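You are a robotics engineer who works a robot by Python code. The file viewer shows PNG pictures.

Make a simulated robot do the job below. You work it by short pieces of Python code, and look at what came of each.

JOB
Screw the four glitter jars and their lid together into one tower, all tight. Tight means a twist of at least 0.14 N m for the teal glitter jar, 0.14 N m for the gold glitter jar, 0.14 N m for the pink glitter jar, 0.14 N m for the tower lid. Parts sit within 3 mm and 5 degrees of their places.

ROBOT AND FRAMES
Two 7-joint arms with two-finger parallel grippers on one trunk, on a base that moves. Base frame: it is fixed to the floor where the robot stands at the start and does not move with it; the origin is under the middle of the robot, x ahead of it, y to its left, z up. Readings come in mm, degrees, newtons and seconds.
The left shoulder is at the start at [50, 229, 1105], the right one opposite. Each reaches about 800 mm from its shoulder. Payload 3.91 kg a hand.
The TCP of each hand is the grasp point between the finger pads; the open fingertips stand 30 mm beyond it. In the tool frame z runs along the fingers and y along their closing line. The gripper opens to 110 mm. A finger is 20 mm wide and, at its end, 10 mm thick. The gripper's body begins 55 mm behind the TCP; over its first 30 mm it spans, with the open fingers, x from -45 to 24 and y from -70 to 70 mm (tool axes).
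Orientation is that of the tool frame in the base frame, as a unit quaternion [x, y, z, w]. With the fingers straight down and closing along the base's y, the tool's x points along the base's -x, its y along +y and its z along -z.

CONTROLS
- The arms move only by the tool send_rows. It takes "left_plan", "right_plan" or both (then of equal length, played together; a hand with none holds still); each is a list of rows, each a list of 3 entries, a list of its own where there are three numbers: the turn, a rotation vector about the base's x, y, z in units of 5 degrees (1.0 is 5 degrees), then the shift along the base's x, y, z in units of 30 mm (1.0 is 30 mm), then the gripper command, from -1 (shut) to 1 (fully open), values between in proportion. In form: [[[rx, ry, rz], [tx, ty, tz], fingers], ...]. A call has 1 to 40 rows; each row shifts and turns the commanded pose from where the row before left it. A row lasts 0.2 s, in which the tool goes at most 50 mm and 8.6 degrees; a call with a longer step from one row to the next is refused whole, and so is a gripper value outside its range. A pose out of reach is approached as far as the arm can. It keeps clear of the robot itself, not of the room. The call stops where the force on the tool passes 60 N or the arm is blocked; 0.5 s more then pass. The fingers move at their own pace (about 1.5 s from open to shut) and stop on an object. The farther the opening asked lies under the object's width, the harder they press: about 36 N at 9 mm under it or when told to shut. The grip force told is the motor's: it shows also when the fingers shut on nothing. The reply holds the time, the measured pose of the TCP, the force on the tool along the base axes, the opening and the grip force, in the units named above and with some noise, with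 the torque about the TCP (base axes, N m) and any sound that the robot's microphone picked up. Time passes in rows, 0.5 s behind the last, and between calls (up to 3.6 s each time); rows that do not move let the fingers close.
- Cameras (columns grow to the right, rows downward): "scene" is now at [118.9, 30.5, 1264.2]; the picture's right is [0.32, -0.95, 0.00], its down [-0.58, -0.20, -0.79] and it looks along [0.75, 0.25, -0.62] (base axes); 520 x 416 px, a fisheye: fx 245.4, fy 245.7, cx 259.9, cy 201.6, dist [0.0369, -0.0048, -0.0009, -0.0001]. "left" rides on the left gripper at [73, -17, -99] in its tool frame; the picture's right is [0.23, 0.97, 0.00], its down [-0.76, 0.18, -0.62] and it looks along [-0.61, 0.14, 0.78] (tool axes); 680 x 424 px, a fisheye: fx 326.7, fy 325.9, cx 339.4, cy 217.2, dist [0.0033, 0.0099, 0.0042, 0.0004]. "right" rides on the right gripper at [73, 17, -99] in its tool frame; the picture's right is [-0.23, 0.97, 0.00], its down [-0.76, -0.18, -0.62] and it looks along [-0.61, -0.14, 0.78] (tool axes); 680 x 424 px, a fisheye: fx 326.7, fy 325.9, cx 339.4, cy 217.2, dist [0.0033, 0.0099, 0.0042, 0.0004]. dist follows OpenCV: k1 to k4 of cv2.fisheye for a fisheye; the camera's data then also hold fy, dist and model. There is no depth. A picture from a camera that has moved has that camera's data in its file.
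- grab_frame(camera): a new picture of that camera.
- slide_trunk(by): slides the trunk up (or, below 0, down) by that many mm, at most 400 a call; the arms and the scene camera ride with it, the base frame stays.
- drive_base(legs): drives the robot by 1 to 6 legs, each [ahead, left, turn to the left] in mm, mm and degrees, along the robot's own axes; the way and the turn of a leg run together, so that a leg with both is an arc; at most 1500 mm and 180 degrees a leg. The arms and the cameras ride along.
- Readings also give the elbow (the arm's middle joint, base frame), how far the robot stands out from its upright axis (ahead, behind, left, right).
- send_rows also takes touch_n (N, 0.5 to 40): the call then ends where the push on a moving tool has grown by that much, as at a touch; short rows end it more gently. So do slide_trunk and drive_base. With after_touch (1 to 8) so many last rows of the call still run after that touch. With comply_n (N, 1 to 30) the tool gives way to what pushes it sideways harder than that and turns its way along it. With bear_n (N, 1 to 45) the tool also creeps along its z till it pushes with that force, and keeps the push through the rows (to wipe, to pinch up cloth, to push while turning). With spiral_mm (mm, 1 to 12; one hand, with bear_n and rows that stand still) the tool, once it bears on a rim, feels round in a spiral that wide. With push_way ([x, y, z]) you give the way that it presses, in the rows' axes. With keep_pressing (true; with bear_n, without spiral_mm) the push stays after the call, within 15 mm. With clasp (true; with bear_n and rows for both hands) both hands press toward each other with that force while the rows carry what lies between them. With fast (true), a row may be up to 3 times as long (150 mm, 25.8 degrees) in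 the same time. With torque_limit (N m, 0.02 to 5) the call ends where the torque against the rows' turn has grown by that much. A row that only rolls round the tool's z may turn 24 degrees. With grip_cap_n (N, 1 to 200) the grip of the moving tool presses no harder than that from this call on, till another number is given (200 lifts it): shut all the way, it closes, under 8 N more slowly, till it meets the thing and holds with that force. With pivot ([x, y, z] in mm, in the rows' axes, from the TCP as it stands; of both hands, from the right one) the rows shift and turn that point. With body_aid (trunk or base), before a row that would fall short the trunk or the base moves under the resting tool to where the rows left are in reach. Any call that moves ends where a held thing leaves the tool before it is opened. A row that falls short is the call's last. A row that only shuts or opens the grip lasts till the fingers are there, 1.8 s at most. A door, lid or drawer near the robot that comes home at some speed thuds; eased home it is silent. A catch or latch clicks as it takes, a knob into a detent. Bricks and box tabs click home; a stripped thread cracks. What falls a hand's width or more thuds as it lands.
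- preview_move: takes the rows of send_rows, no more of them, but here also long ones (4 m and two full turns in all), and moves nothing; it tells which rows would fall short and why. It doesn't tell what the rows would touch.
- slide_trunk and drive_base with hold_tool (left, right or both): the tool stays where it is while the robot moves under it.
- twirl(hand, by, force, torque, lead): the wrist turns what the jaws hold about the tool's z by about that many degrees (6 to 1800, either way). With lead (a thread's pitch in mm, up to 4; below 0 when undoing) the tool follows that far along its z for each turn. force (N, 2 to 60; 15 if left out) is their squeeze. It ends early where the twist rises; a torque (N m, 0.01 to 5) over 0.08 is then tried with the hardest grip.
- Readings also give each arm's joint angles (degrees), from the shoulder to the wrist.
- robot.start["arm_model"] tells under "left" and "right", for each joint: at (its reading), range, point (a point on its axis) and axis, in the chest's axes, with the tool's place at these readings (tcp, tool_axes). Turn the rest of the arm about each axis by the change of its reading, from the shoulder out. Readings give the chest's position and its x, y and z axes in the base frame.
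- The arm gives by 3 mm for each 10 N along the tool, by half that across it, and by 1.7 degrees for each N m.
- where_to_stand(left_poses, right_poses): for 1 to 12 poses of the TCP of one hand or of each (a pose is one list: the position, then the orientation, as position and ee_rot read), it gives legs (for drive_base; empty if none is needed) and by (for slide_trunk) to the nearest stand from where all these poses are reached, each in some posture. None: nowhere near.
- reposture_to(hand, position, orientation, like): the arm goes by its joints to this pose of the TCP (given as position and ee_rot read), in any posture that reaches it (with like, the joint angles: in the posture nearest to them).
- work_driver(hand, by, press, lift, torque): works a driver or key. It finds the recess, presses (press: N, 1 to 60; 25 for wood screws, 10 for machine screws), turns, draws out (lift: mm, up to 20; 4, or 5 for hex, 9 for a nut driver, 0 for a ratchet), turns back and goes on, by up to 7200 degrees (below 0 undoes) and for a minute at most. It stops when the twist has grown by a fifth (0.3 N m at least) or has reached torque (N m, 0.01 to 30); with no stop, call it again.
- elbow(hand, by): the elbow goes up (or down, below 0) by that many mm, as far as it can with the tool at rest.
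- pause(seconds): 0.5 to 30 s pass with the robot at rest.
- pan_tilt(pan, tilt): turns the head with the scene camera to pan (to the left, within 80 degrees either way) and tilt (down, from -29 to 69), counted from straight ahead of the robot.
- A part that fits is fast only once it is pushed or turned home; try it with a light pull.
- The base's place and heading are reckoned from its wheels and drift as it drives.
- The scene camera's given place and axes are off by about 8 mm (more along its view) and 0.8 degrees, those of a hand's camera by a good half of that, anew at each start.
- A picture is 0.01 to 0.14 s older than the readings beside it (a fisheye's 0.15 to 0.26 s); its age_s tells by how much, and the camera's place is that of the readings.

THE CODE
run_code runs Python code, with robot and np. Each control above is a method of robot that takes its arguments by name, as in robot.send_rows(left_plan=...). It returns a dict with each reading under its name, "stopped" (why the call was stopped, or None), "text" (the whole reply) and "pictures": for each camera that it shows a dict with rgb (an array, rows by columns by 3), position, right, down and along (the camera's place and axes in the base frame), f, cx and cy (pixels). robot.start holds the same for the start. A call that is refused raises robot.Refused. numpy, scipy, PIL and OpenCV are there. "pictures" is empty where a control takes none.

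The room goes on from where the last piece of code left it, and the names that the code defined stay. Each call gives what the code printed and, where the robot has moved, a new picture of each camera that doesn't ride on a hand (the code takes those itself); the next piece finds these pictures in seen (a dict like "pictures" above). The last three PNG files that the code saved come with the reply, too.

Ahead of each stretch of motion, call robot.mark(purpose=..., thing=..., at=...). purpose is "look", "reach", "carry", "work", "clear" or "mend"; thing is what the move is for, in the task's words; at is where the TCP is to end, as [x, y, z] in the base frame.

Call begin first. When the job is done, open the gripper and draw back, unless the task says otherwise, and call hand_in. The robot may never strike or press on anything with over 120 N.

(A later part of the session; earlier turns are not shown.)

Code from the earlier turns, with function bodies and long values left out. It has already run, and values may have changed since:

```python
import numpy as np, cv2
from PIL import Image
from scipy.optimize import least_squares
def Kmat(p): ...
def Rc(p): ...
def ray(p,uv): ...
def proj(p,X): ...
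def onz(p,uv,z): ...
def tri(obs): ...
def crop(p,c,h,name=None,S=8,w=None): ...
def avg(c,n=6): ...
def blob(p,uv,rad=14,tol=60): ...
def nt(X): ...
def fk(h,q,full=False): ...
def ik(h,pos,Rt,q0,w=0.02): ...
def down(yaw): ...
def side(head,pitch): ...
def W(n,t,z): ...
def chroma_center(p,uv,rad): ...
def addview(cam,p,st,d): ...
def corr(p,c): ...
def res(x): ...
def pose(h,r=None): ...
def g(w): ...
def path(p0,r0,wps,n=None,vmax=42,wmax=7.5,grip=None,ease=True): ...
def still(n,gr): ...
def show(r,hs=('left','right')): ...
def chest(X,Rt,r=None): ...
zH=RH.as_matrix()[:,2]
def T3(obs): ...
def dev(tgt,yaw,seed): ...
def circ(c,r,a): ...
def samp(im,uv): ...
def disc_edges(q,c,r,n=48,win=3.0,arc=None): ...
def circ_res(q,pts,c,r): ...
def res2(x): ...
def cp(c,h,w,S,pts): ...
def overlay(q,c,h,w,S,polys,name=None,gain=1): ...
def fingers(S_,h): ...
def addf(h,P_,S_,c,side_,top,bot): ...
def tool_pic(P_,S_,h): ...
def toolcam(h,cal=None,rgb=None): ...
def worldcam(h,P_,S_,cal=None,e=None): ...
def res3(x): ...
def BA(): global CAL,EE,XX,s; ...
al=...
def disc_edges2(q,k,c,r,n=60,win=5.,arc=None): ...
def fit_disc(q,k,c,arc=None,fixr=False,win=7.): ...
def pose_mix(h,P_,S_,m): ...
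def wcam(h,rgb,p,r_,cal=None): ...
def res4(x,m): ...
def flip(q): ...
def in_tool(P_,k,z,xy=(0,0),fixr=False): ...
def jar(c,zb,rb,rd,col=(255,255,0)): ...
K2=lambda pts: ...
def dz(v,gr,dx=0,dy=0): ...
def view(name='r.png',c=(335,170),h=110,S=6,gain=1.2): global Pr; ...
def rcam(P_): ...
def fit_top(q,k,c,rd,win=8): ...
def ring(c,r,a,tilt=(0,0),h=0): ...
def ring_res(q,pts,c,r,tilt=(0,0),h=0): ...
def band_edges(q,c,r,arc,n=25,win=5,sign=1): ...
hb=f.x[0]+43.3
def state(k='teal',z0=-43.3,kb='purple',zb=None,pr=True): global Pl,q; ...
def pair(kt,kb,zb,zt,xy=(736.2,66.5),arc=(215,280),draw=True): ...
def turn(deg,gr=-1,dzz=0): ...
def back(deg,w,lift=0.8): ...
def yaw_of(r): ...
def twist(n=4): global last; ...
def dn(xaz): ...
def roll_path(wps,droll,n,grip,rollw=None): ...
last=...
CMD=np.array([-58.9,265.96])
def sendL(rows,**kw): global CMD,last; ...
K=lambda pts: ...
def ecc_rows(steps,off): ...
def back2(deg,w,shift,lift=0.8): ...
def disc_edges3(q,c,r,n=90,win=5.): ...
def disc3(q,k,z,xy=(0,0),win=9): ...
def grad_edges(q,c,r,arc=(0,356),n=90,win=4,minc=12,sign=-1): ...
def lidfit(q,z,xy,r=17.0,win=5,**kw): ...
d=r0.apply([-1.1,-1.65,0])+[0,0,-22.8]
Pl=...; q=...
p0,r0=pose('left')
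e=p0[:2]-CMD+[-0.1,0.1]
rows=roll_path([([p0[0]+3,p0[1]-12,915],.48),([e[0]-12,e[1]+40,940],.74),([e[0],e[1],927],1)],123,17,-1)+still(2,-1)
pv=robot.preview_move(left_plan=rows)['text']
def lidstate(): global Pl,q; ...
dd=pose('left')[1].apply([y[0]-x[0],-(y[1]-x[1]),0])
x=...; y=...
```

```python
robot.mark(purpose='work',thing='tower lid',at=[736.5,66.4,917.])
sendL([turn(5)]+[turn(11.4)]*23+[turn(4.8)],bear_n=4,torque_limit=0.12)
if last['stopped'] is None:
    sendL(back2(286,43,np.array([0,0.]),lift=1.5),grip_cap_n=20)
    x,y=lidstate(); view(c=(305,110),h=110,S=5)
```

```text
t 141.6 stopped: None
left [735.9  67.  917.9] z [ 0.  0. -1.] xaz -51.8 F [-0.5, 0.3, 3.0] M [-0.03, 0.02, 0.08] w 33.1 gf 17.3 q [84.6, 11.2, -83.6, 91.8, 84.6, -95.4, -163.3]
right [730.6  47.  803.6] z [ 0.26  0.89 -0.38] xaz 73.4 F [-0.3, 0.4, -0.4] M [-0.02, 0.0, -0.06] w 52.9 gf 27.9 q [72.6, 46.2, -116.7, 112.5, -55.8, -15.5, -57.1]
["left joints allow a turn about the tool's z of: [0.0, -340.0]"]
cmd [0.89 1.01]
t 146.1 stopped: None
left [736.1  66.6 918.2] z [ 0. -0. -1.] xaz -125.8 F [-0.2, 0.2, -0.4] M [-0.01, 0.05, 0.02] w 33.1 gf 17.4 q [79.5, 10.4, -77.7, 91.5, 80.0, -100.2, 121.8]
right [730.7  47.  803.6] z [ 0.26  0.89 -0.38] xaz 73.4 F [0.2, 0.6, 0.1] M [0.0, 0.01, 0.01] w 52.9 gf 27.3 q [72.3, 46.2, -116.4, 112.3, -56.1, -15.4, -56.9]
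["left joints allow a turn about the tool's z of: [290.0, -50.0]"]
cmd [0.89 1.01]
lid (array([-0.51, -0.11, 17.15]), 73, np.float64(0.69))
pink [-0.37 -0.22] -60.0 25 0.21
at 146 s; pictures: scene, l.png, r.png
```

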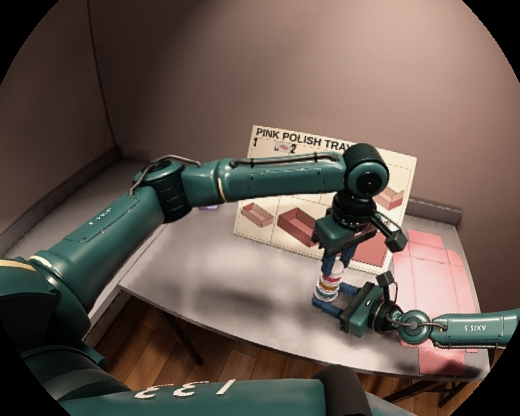

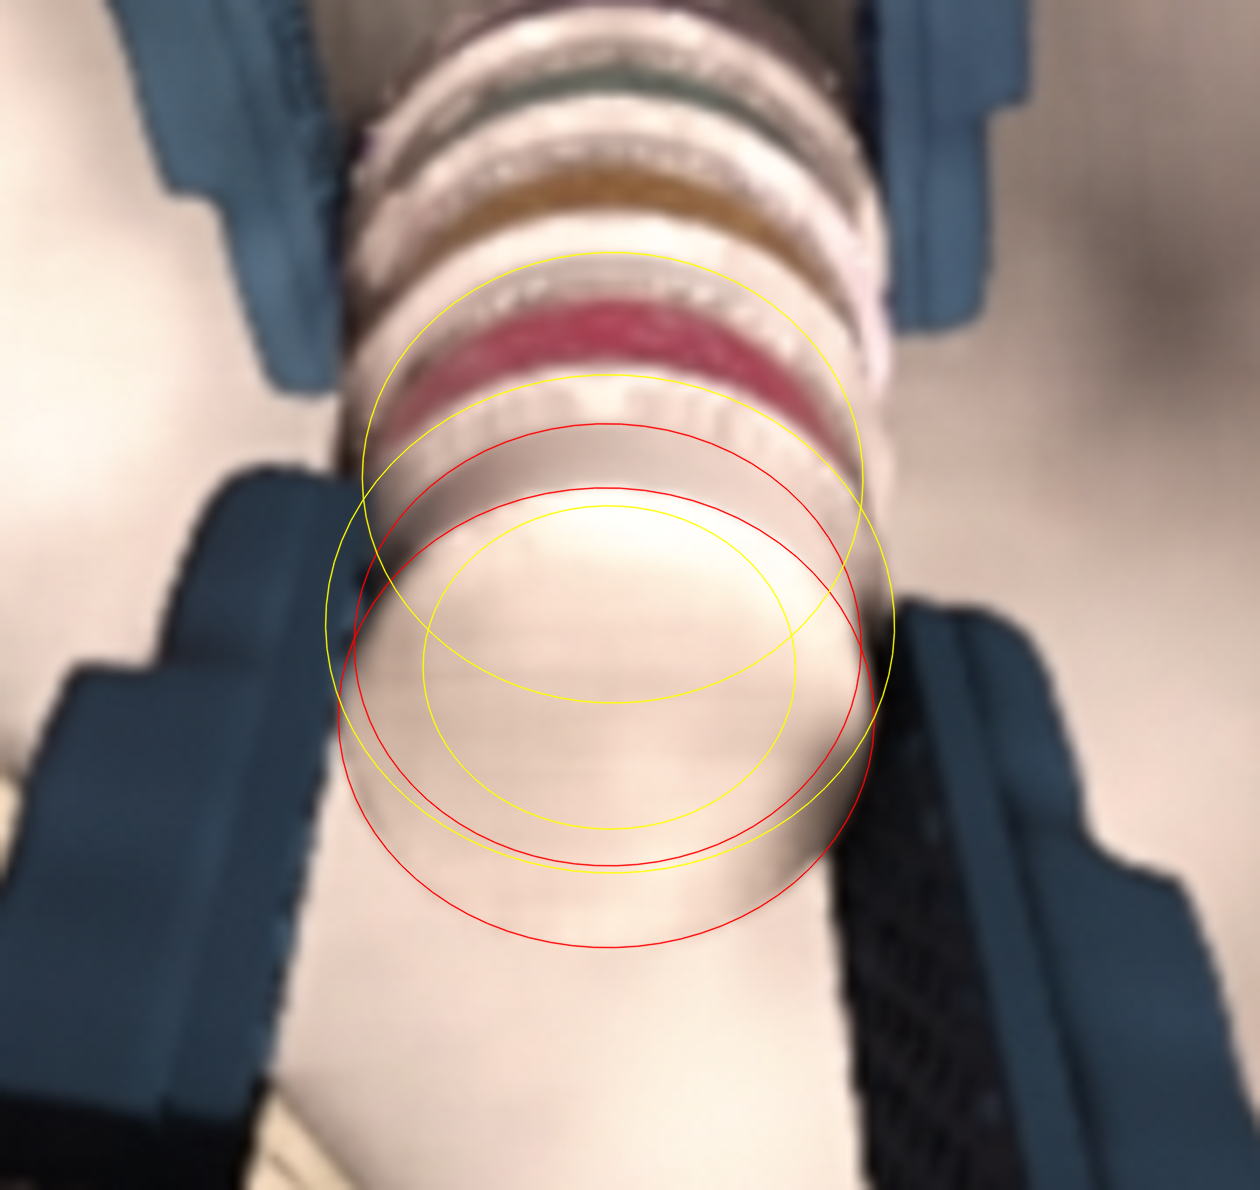

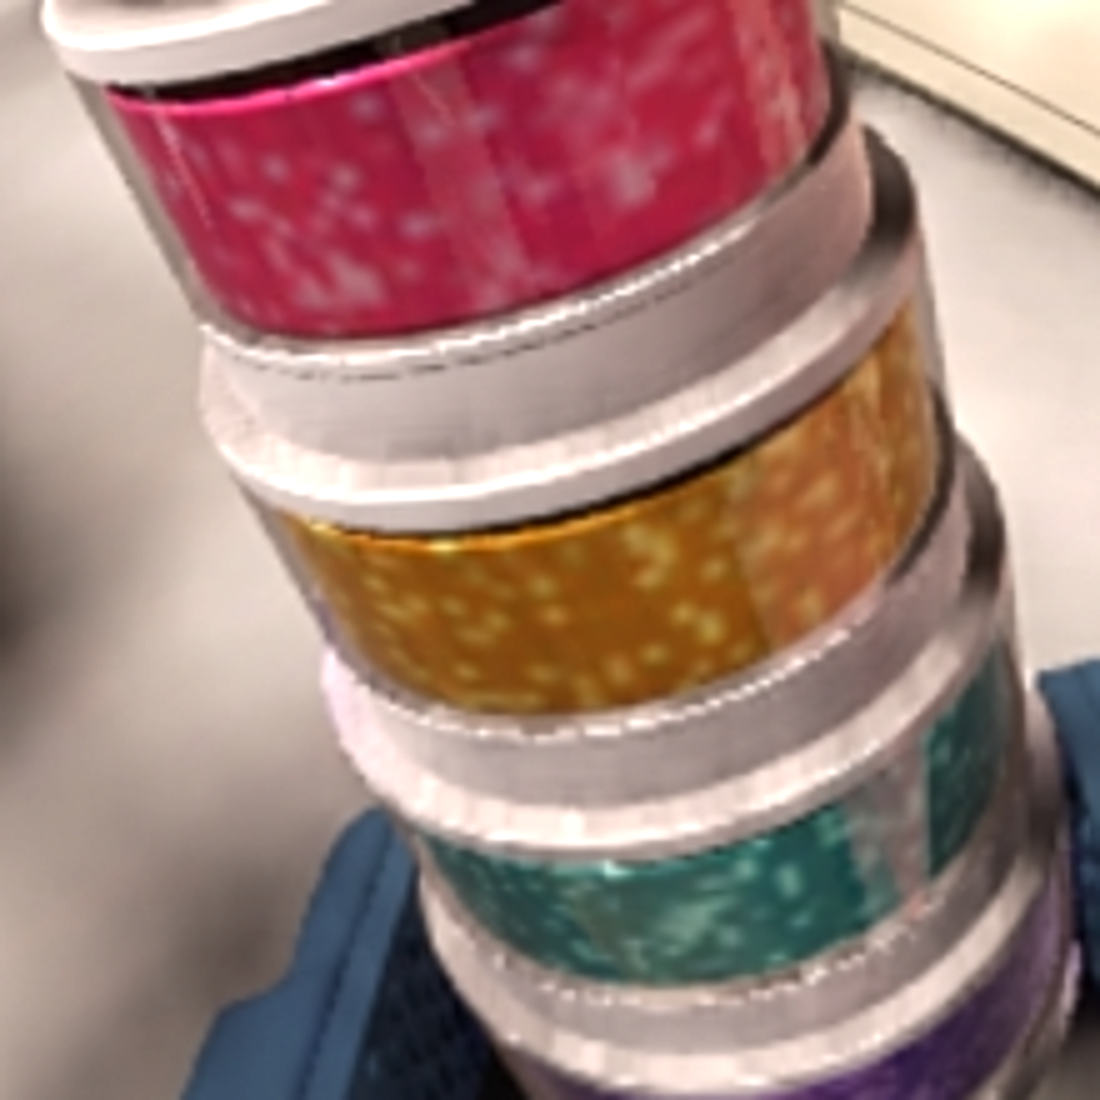

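```python
Pa=Pr; a0=yaw_of(last)
sendL([turn(5)]+[turn(11)]*20+[turn(a) for a in (9,7,6,5,4,4,3,3,2,2)],bear_n=3,torque_limit=0.3)
print('turned',(a0-yaw_of(last))%360)
twist(4); x,y=lidstate(); view(c=(305,110),h=110,S=5)
```

```text
t 153.6 stopped: None
left [735.7  66.5 915.9] z [ 0.  0. -1.] xaz -35.2 F [0.6, -0.9, 2.4] M [0.05, -0.07, 0.27] w 32.9 gf 21.7 q [83.9, 11.1, -83.3, 91.5, 84.0, -95.6, -146.9]
right [730.6  46.9 803.6] z [ 0.27  0.89 -0.37] xaz 73.2 F [-1.9, 1.0, 0.3] M [-0.04, -0.03, -0.19] w 52.9 gf 27.9 q [72.7, 46.1, -117.0, 112.5, -55.3, -16.0, -57.4]
["left joints allow a turn about the tool's z of: [20.0, -320.0]"]
cmd [0.89 1.01]
turned 269.3217097970119
left Mz [0.23 0.21 0.22 0.24] mean 0.225 right [0.21 0.22 0.26 0.22] mean 0.227 F [ 0.92 -0.85  2.5 ] Mxy [ 0.02 -0.01]
lid (array([-0.85, -0.22, 16.81]), 87, np.float64(0.74))
pink [-0.16  0.19] -58.2 22 0.17
at 156 s; pictures: scene, l.png, r.png
```

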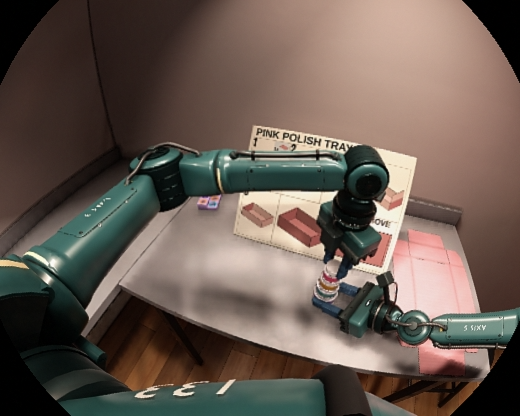

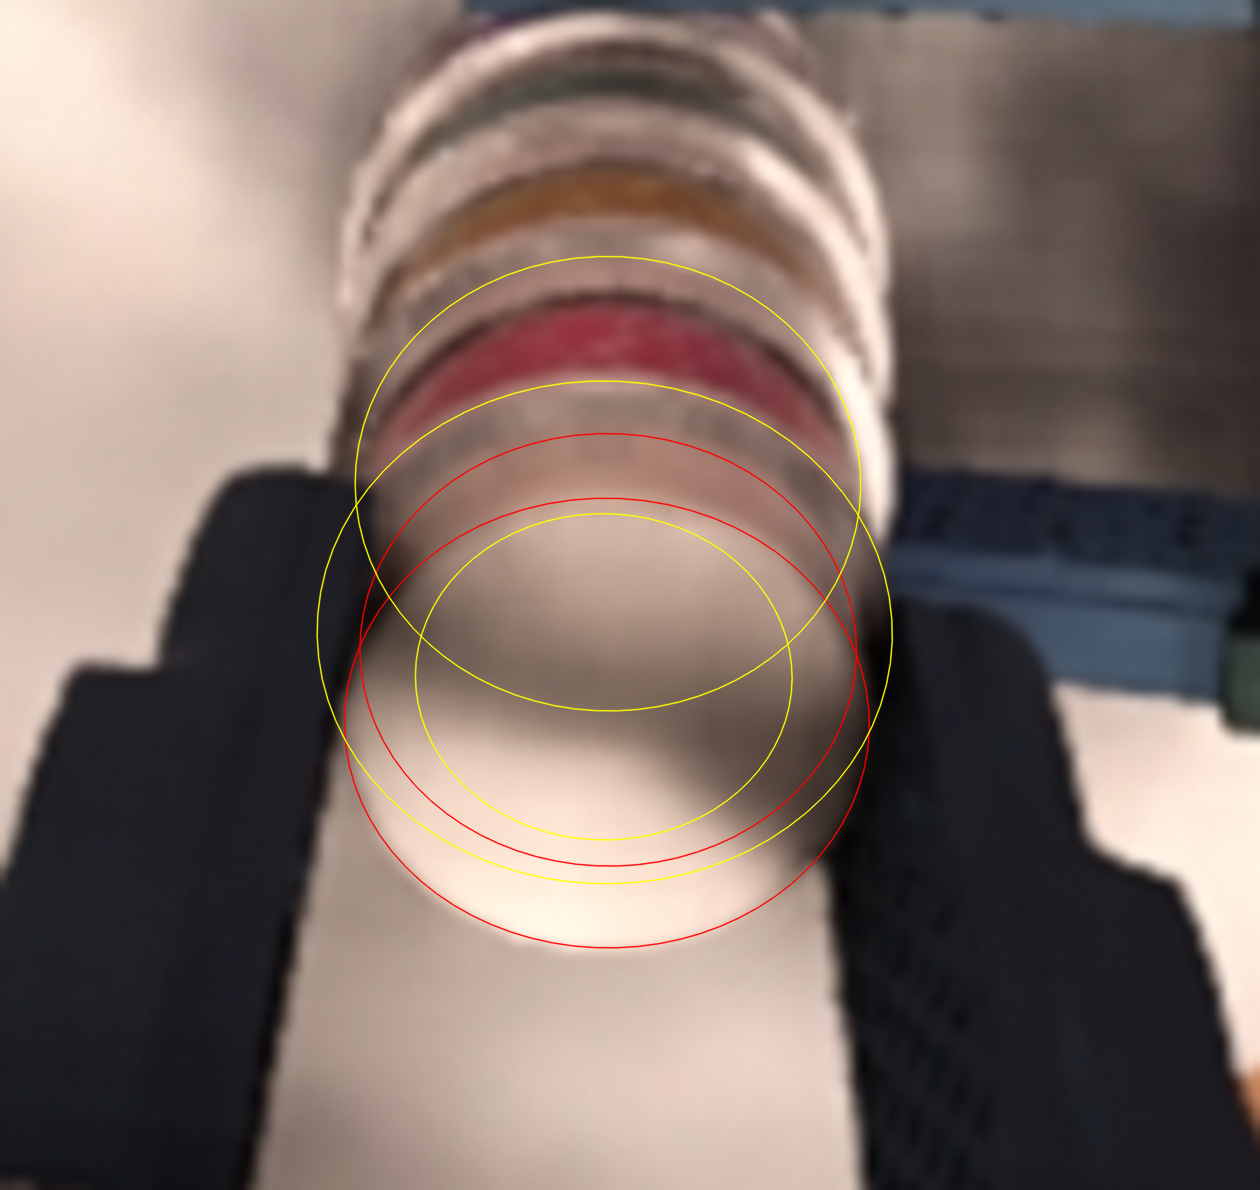

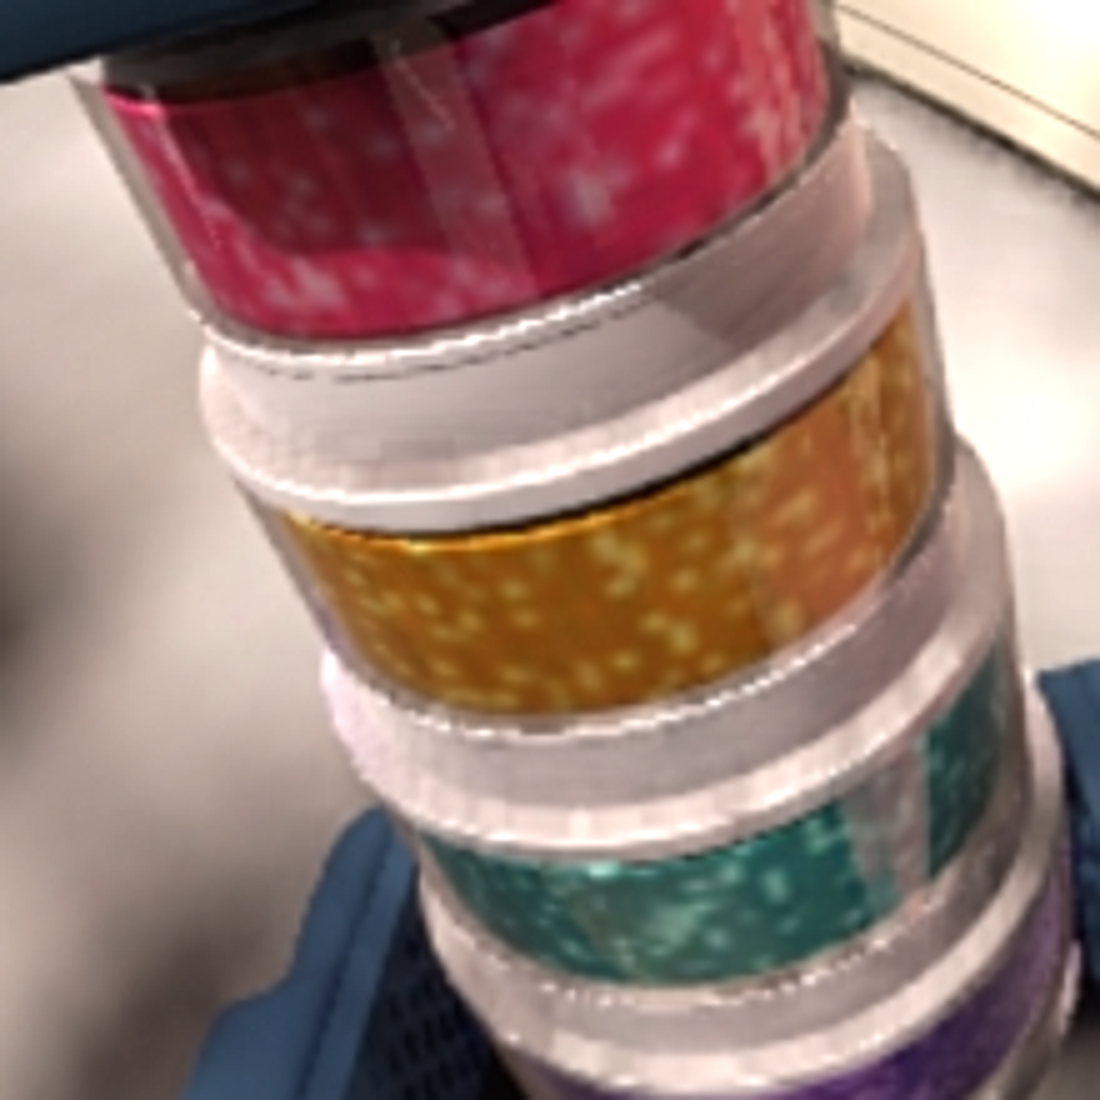

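```python
pl,rl=pose('left'); pr,rr0=pose('right')
tl=np.array([705.,170.,1000.]); tr=pr-135*zH+[0,0,15]
L=path(pl,rl,[(pl+[0,0,35],rl),(pl+[-8,25,65],rl),(tl,rl)],n=8,grip=g(70))
Rr=path(pr,rr0,[(pr-50*zH+[0,0,3],rr0),(tr,rr0)],n=8,grip=g(80))
for i in range(3,8): L[i][2]=1; Rr[i][2]=1
L=[[[0,0,0],[0,0,0],g(56)]]+[[[0,0,0],[0,0,0],g(60)]]+L+still(1,1)
Rr=[[[0,0,0],[0,0,0],-1]]+[[[0,0,0],[0,0,0],g(76)]]+Rr+still(1,1)
pv=robot.preview_move(left_plan=L,right_plan=Rr)['text']; print(pv)
if pv.startswith('every'):
    robot.mark(purpose='clear',thing='tower of glitter jars',at=list(map(float,tl)))
    last=robot.send_rows(left_plan=L[:2],right_plan=Rr[:2]); show(last)
    if last['left_width']>50 and last['right_width']>68:
        last=robot.send_rows(left_plan=L[2:],right_plan=Rr[2:]); show(last)
    Pr=avg('right'); Pl=avg('left'); Ps=avg('scene')
    crop(Pr,(320,70),70,'r.png',7,w=90); Image.fromarray(Pl['rgb']).resize((1360,848),Image.BICUBIC).save('l.png'); crop(Ps,(330,275),45,'s.png',10,w=55)
```

```text
every row is in reach
t 157.1 stopped: None
left [736.2  66.4 915.9] z [ 0.  0. -1.] xaz -35.5 F [-0.4, 0.0, 1.2] M [-0.02, 0.0, -0.02] w 60.0 gf 0.0 q [83.8, 11.1, -83.4, 91.7, 83.8, -95.5, -147.1]
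right [730.8  46.8 803.6] z [ 0.26  0.89 -0.38] xaz 73.4 F [-0.2, 0.5, 0.3] M [-0.02, -0.03, 0.0] w 75.7 gf 0.0 q [72.3, 46.3, -116.4, 112.3, -56.2, -15.3, -56.9]
["left joints allow a turn about the tool's z of: [20.0, -320.0]", "right joints allow a turn about the tool's z of: [360.0, -140.0]"]
t 159.2 stopped: None
left [706.9 169.5 997.2] z [ 0.  0. -1.] xaz -35.7 F [-0.3, 0.0, 1.3] M [-0.01, 0.03, -0.02] w 110.1 gf 0.0 q [92.4, 29.7, -78.2, 104.8, 95.2, -101.9, -151.5]
right [696.  -73.5 868.9] z [ 0.26  0.89 -0.38] xaz 73.5 F [-0.9, -0.4, 0.8] M [0.01, 0.01, 0.01] w 109.6 gf 0.1 q [38.5, 78.1, -73.1, 130.0, -60.0, 7.3, -62.6]
["left joints allow a turn about the tool's z of: [20.0, -350.0]", "right joints allow a turn about the tool's z of: [360.0, -120.0]"]
at 159 s; pictures: scene, r.png, l.png, s.png
```

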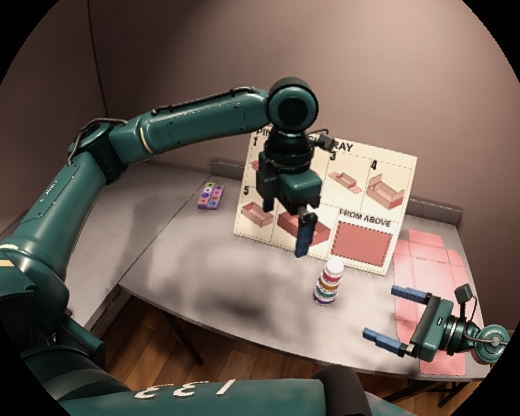

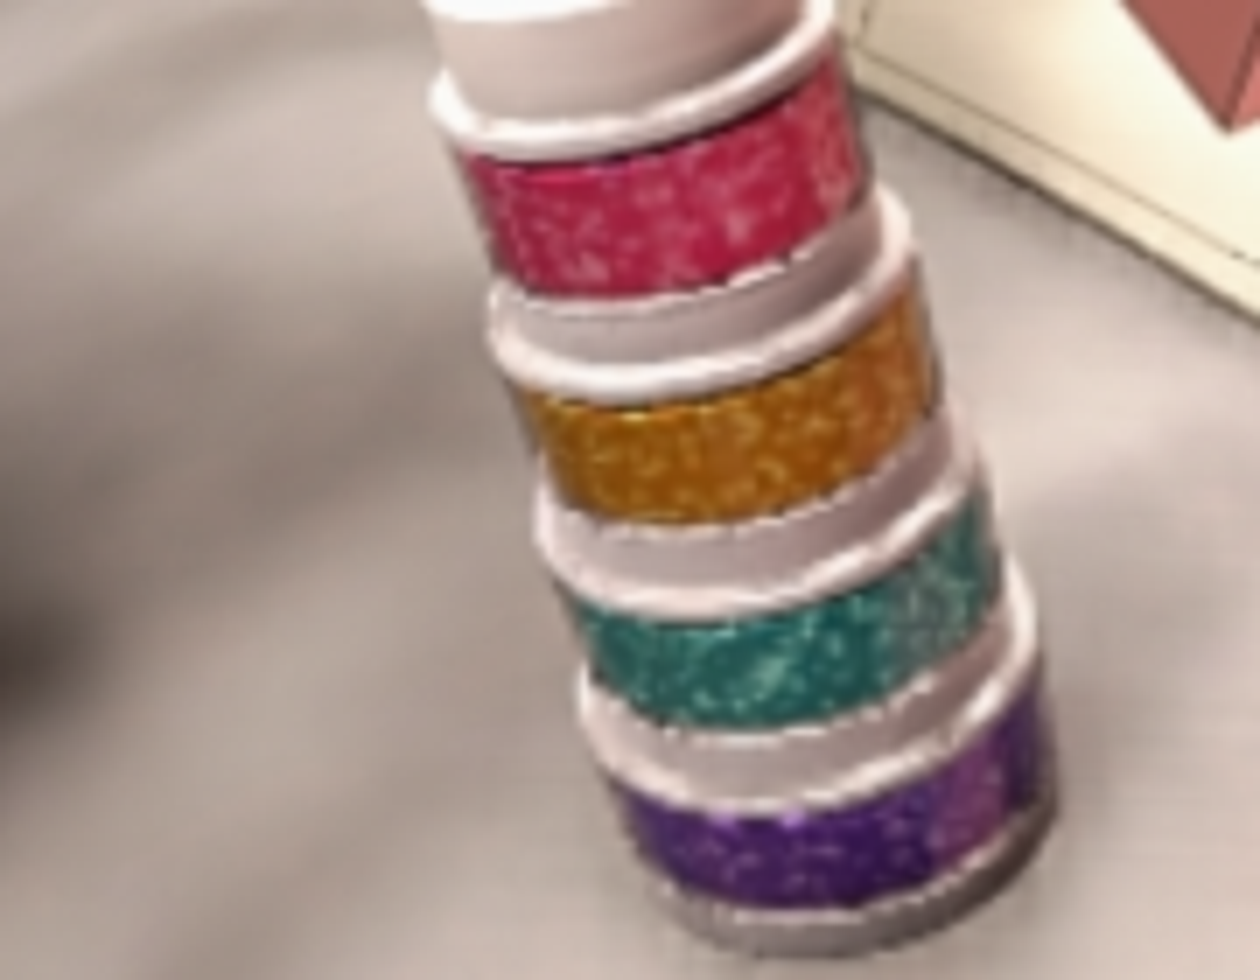

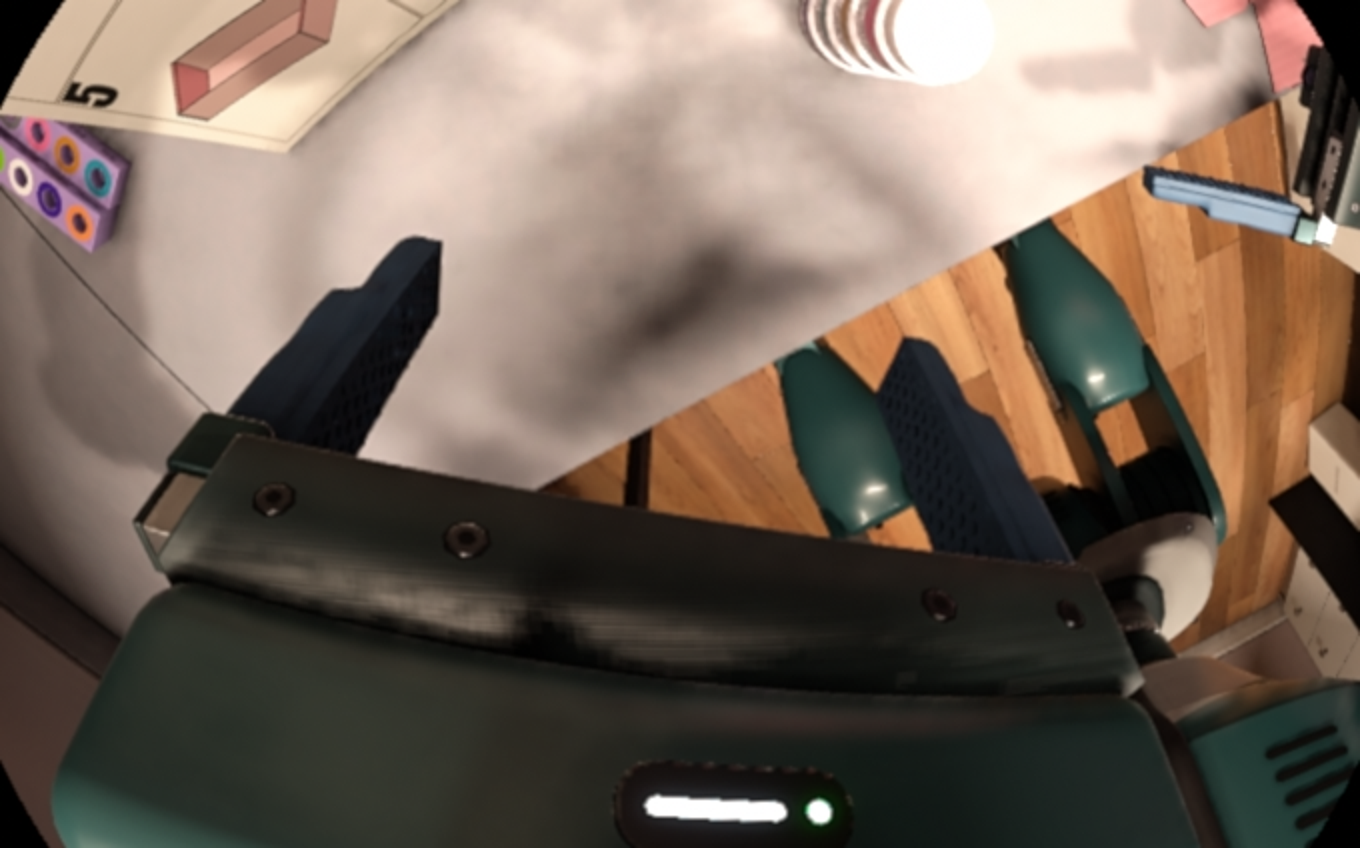

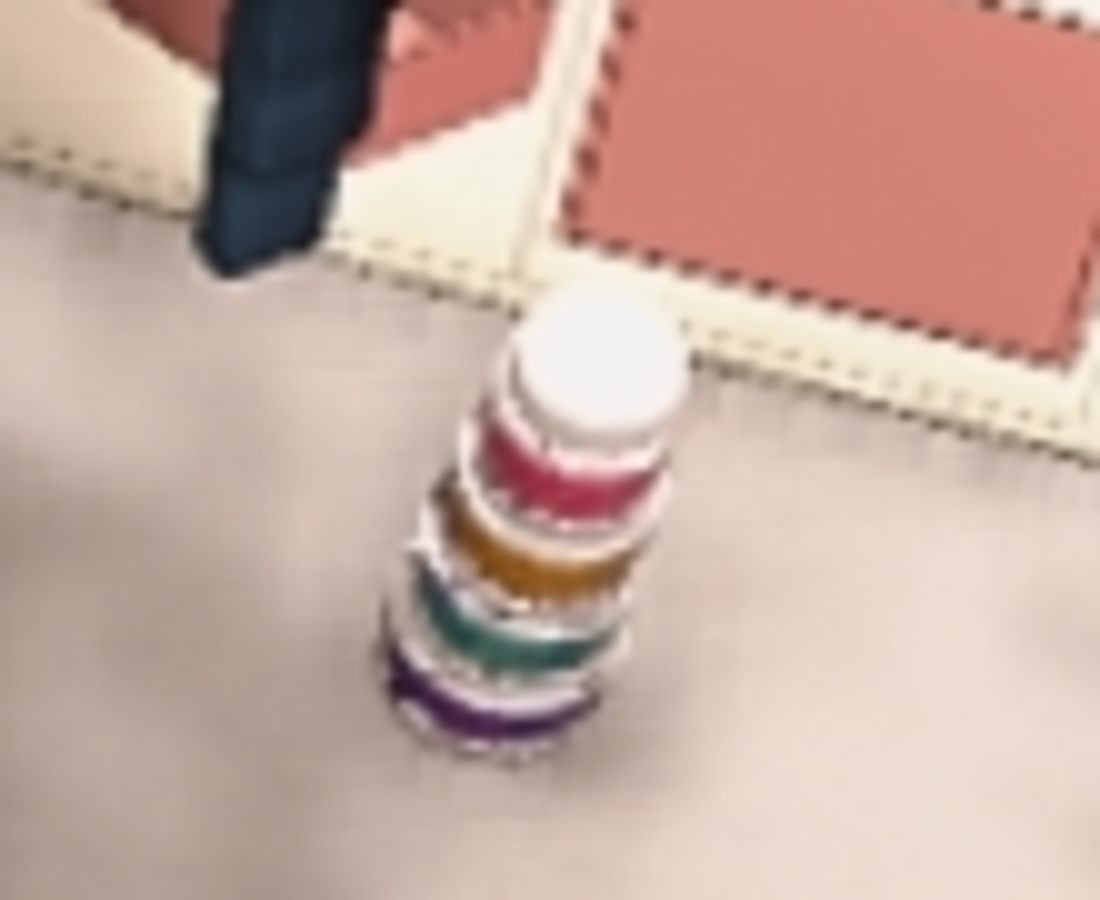

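Request:
hand_in()

```text
Handed in.
```

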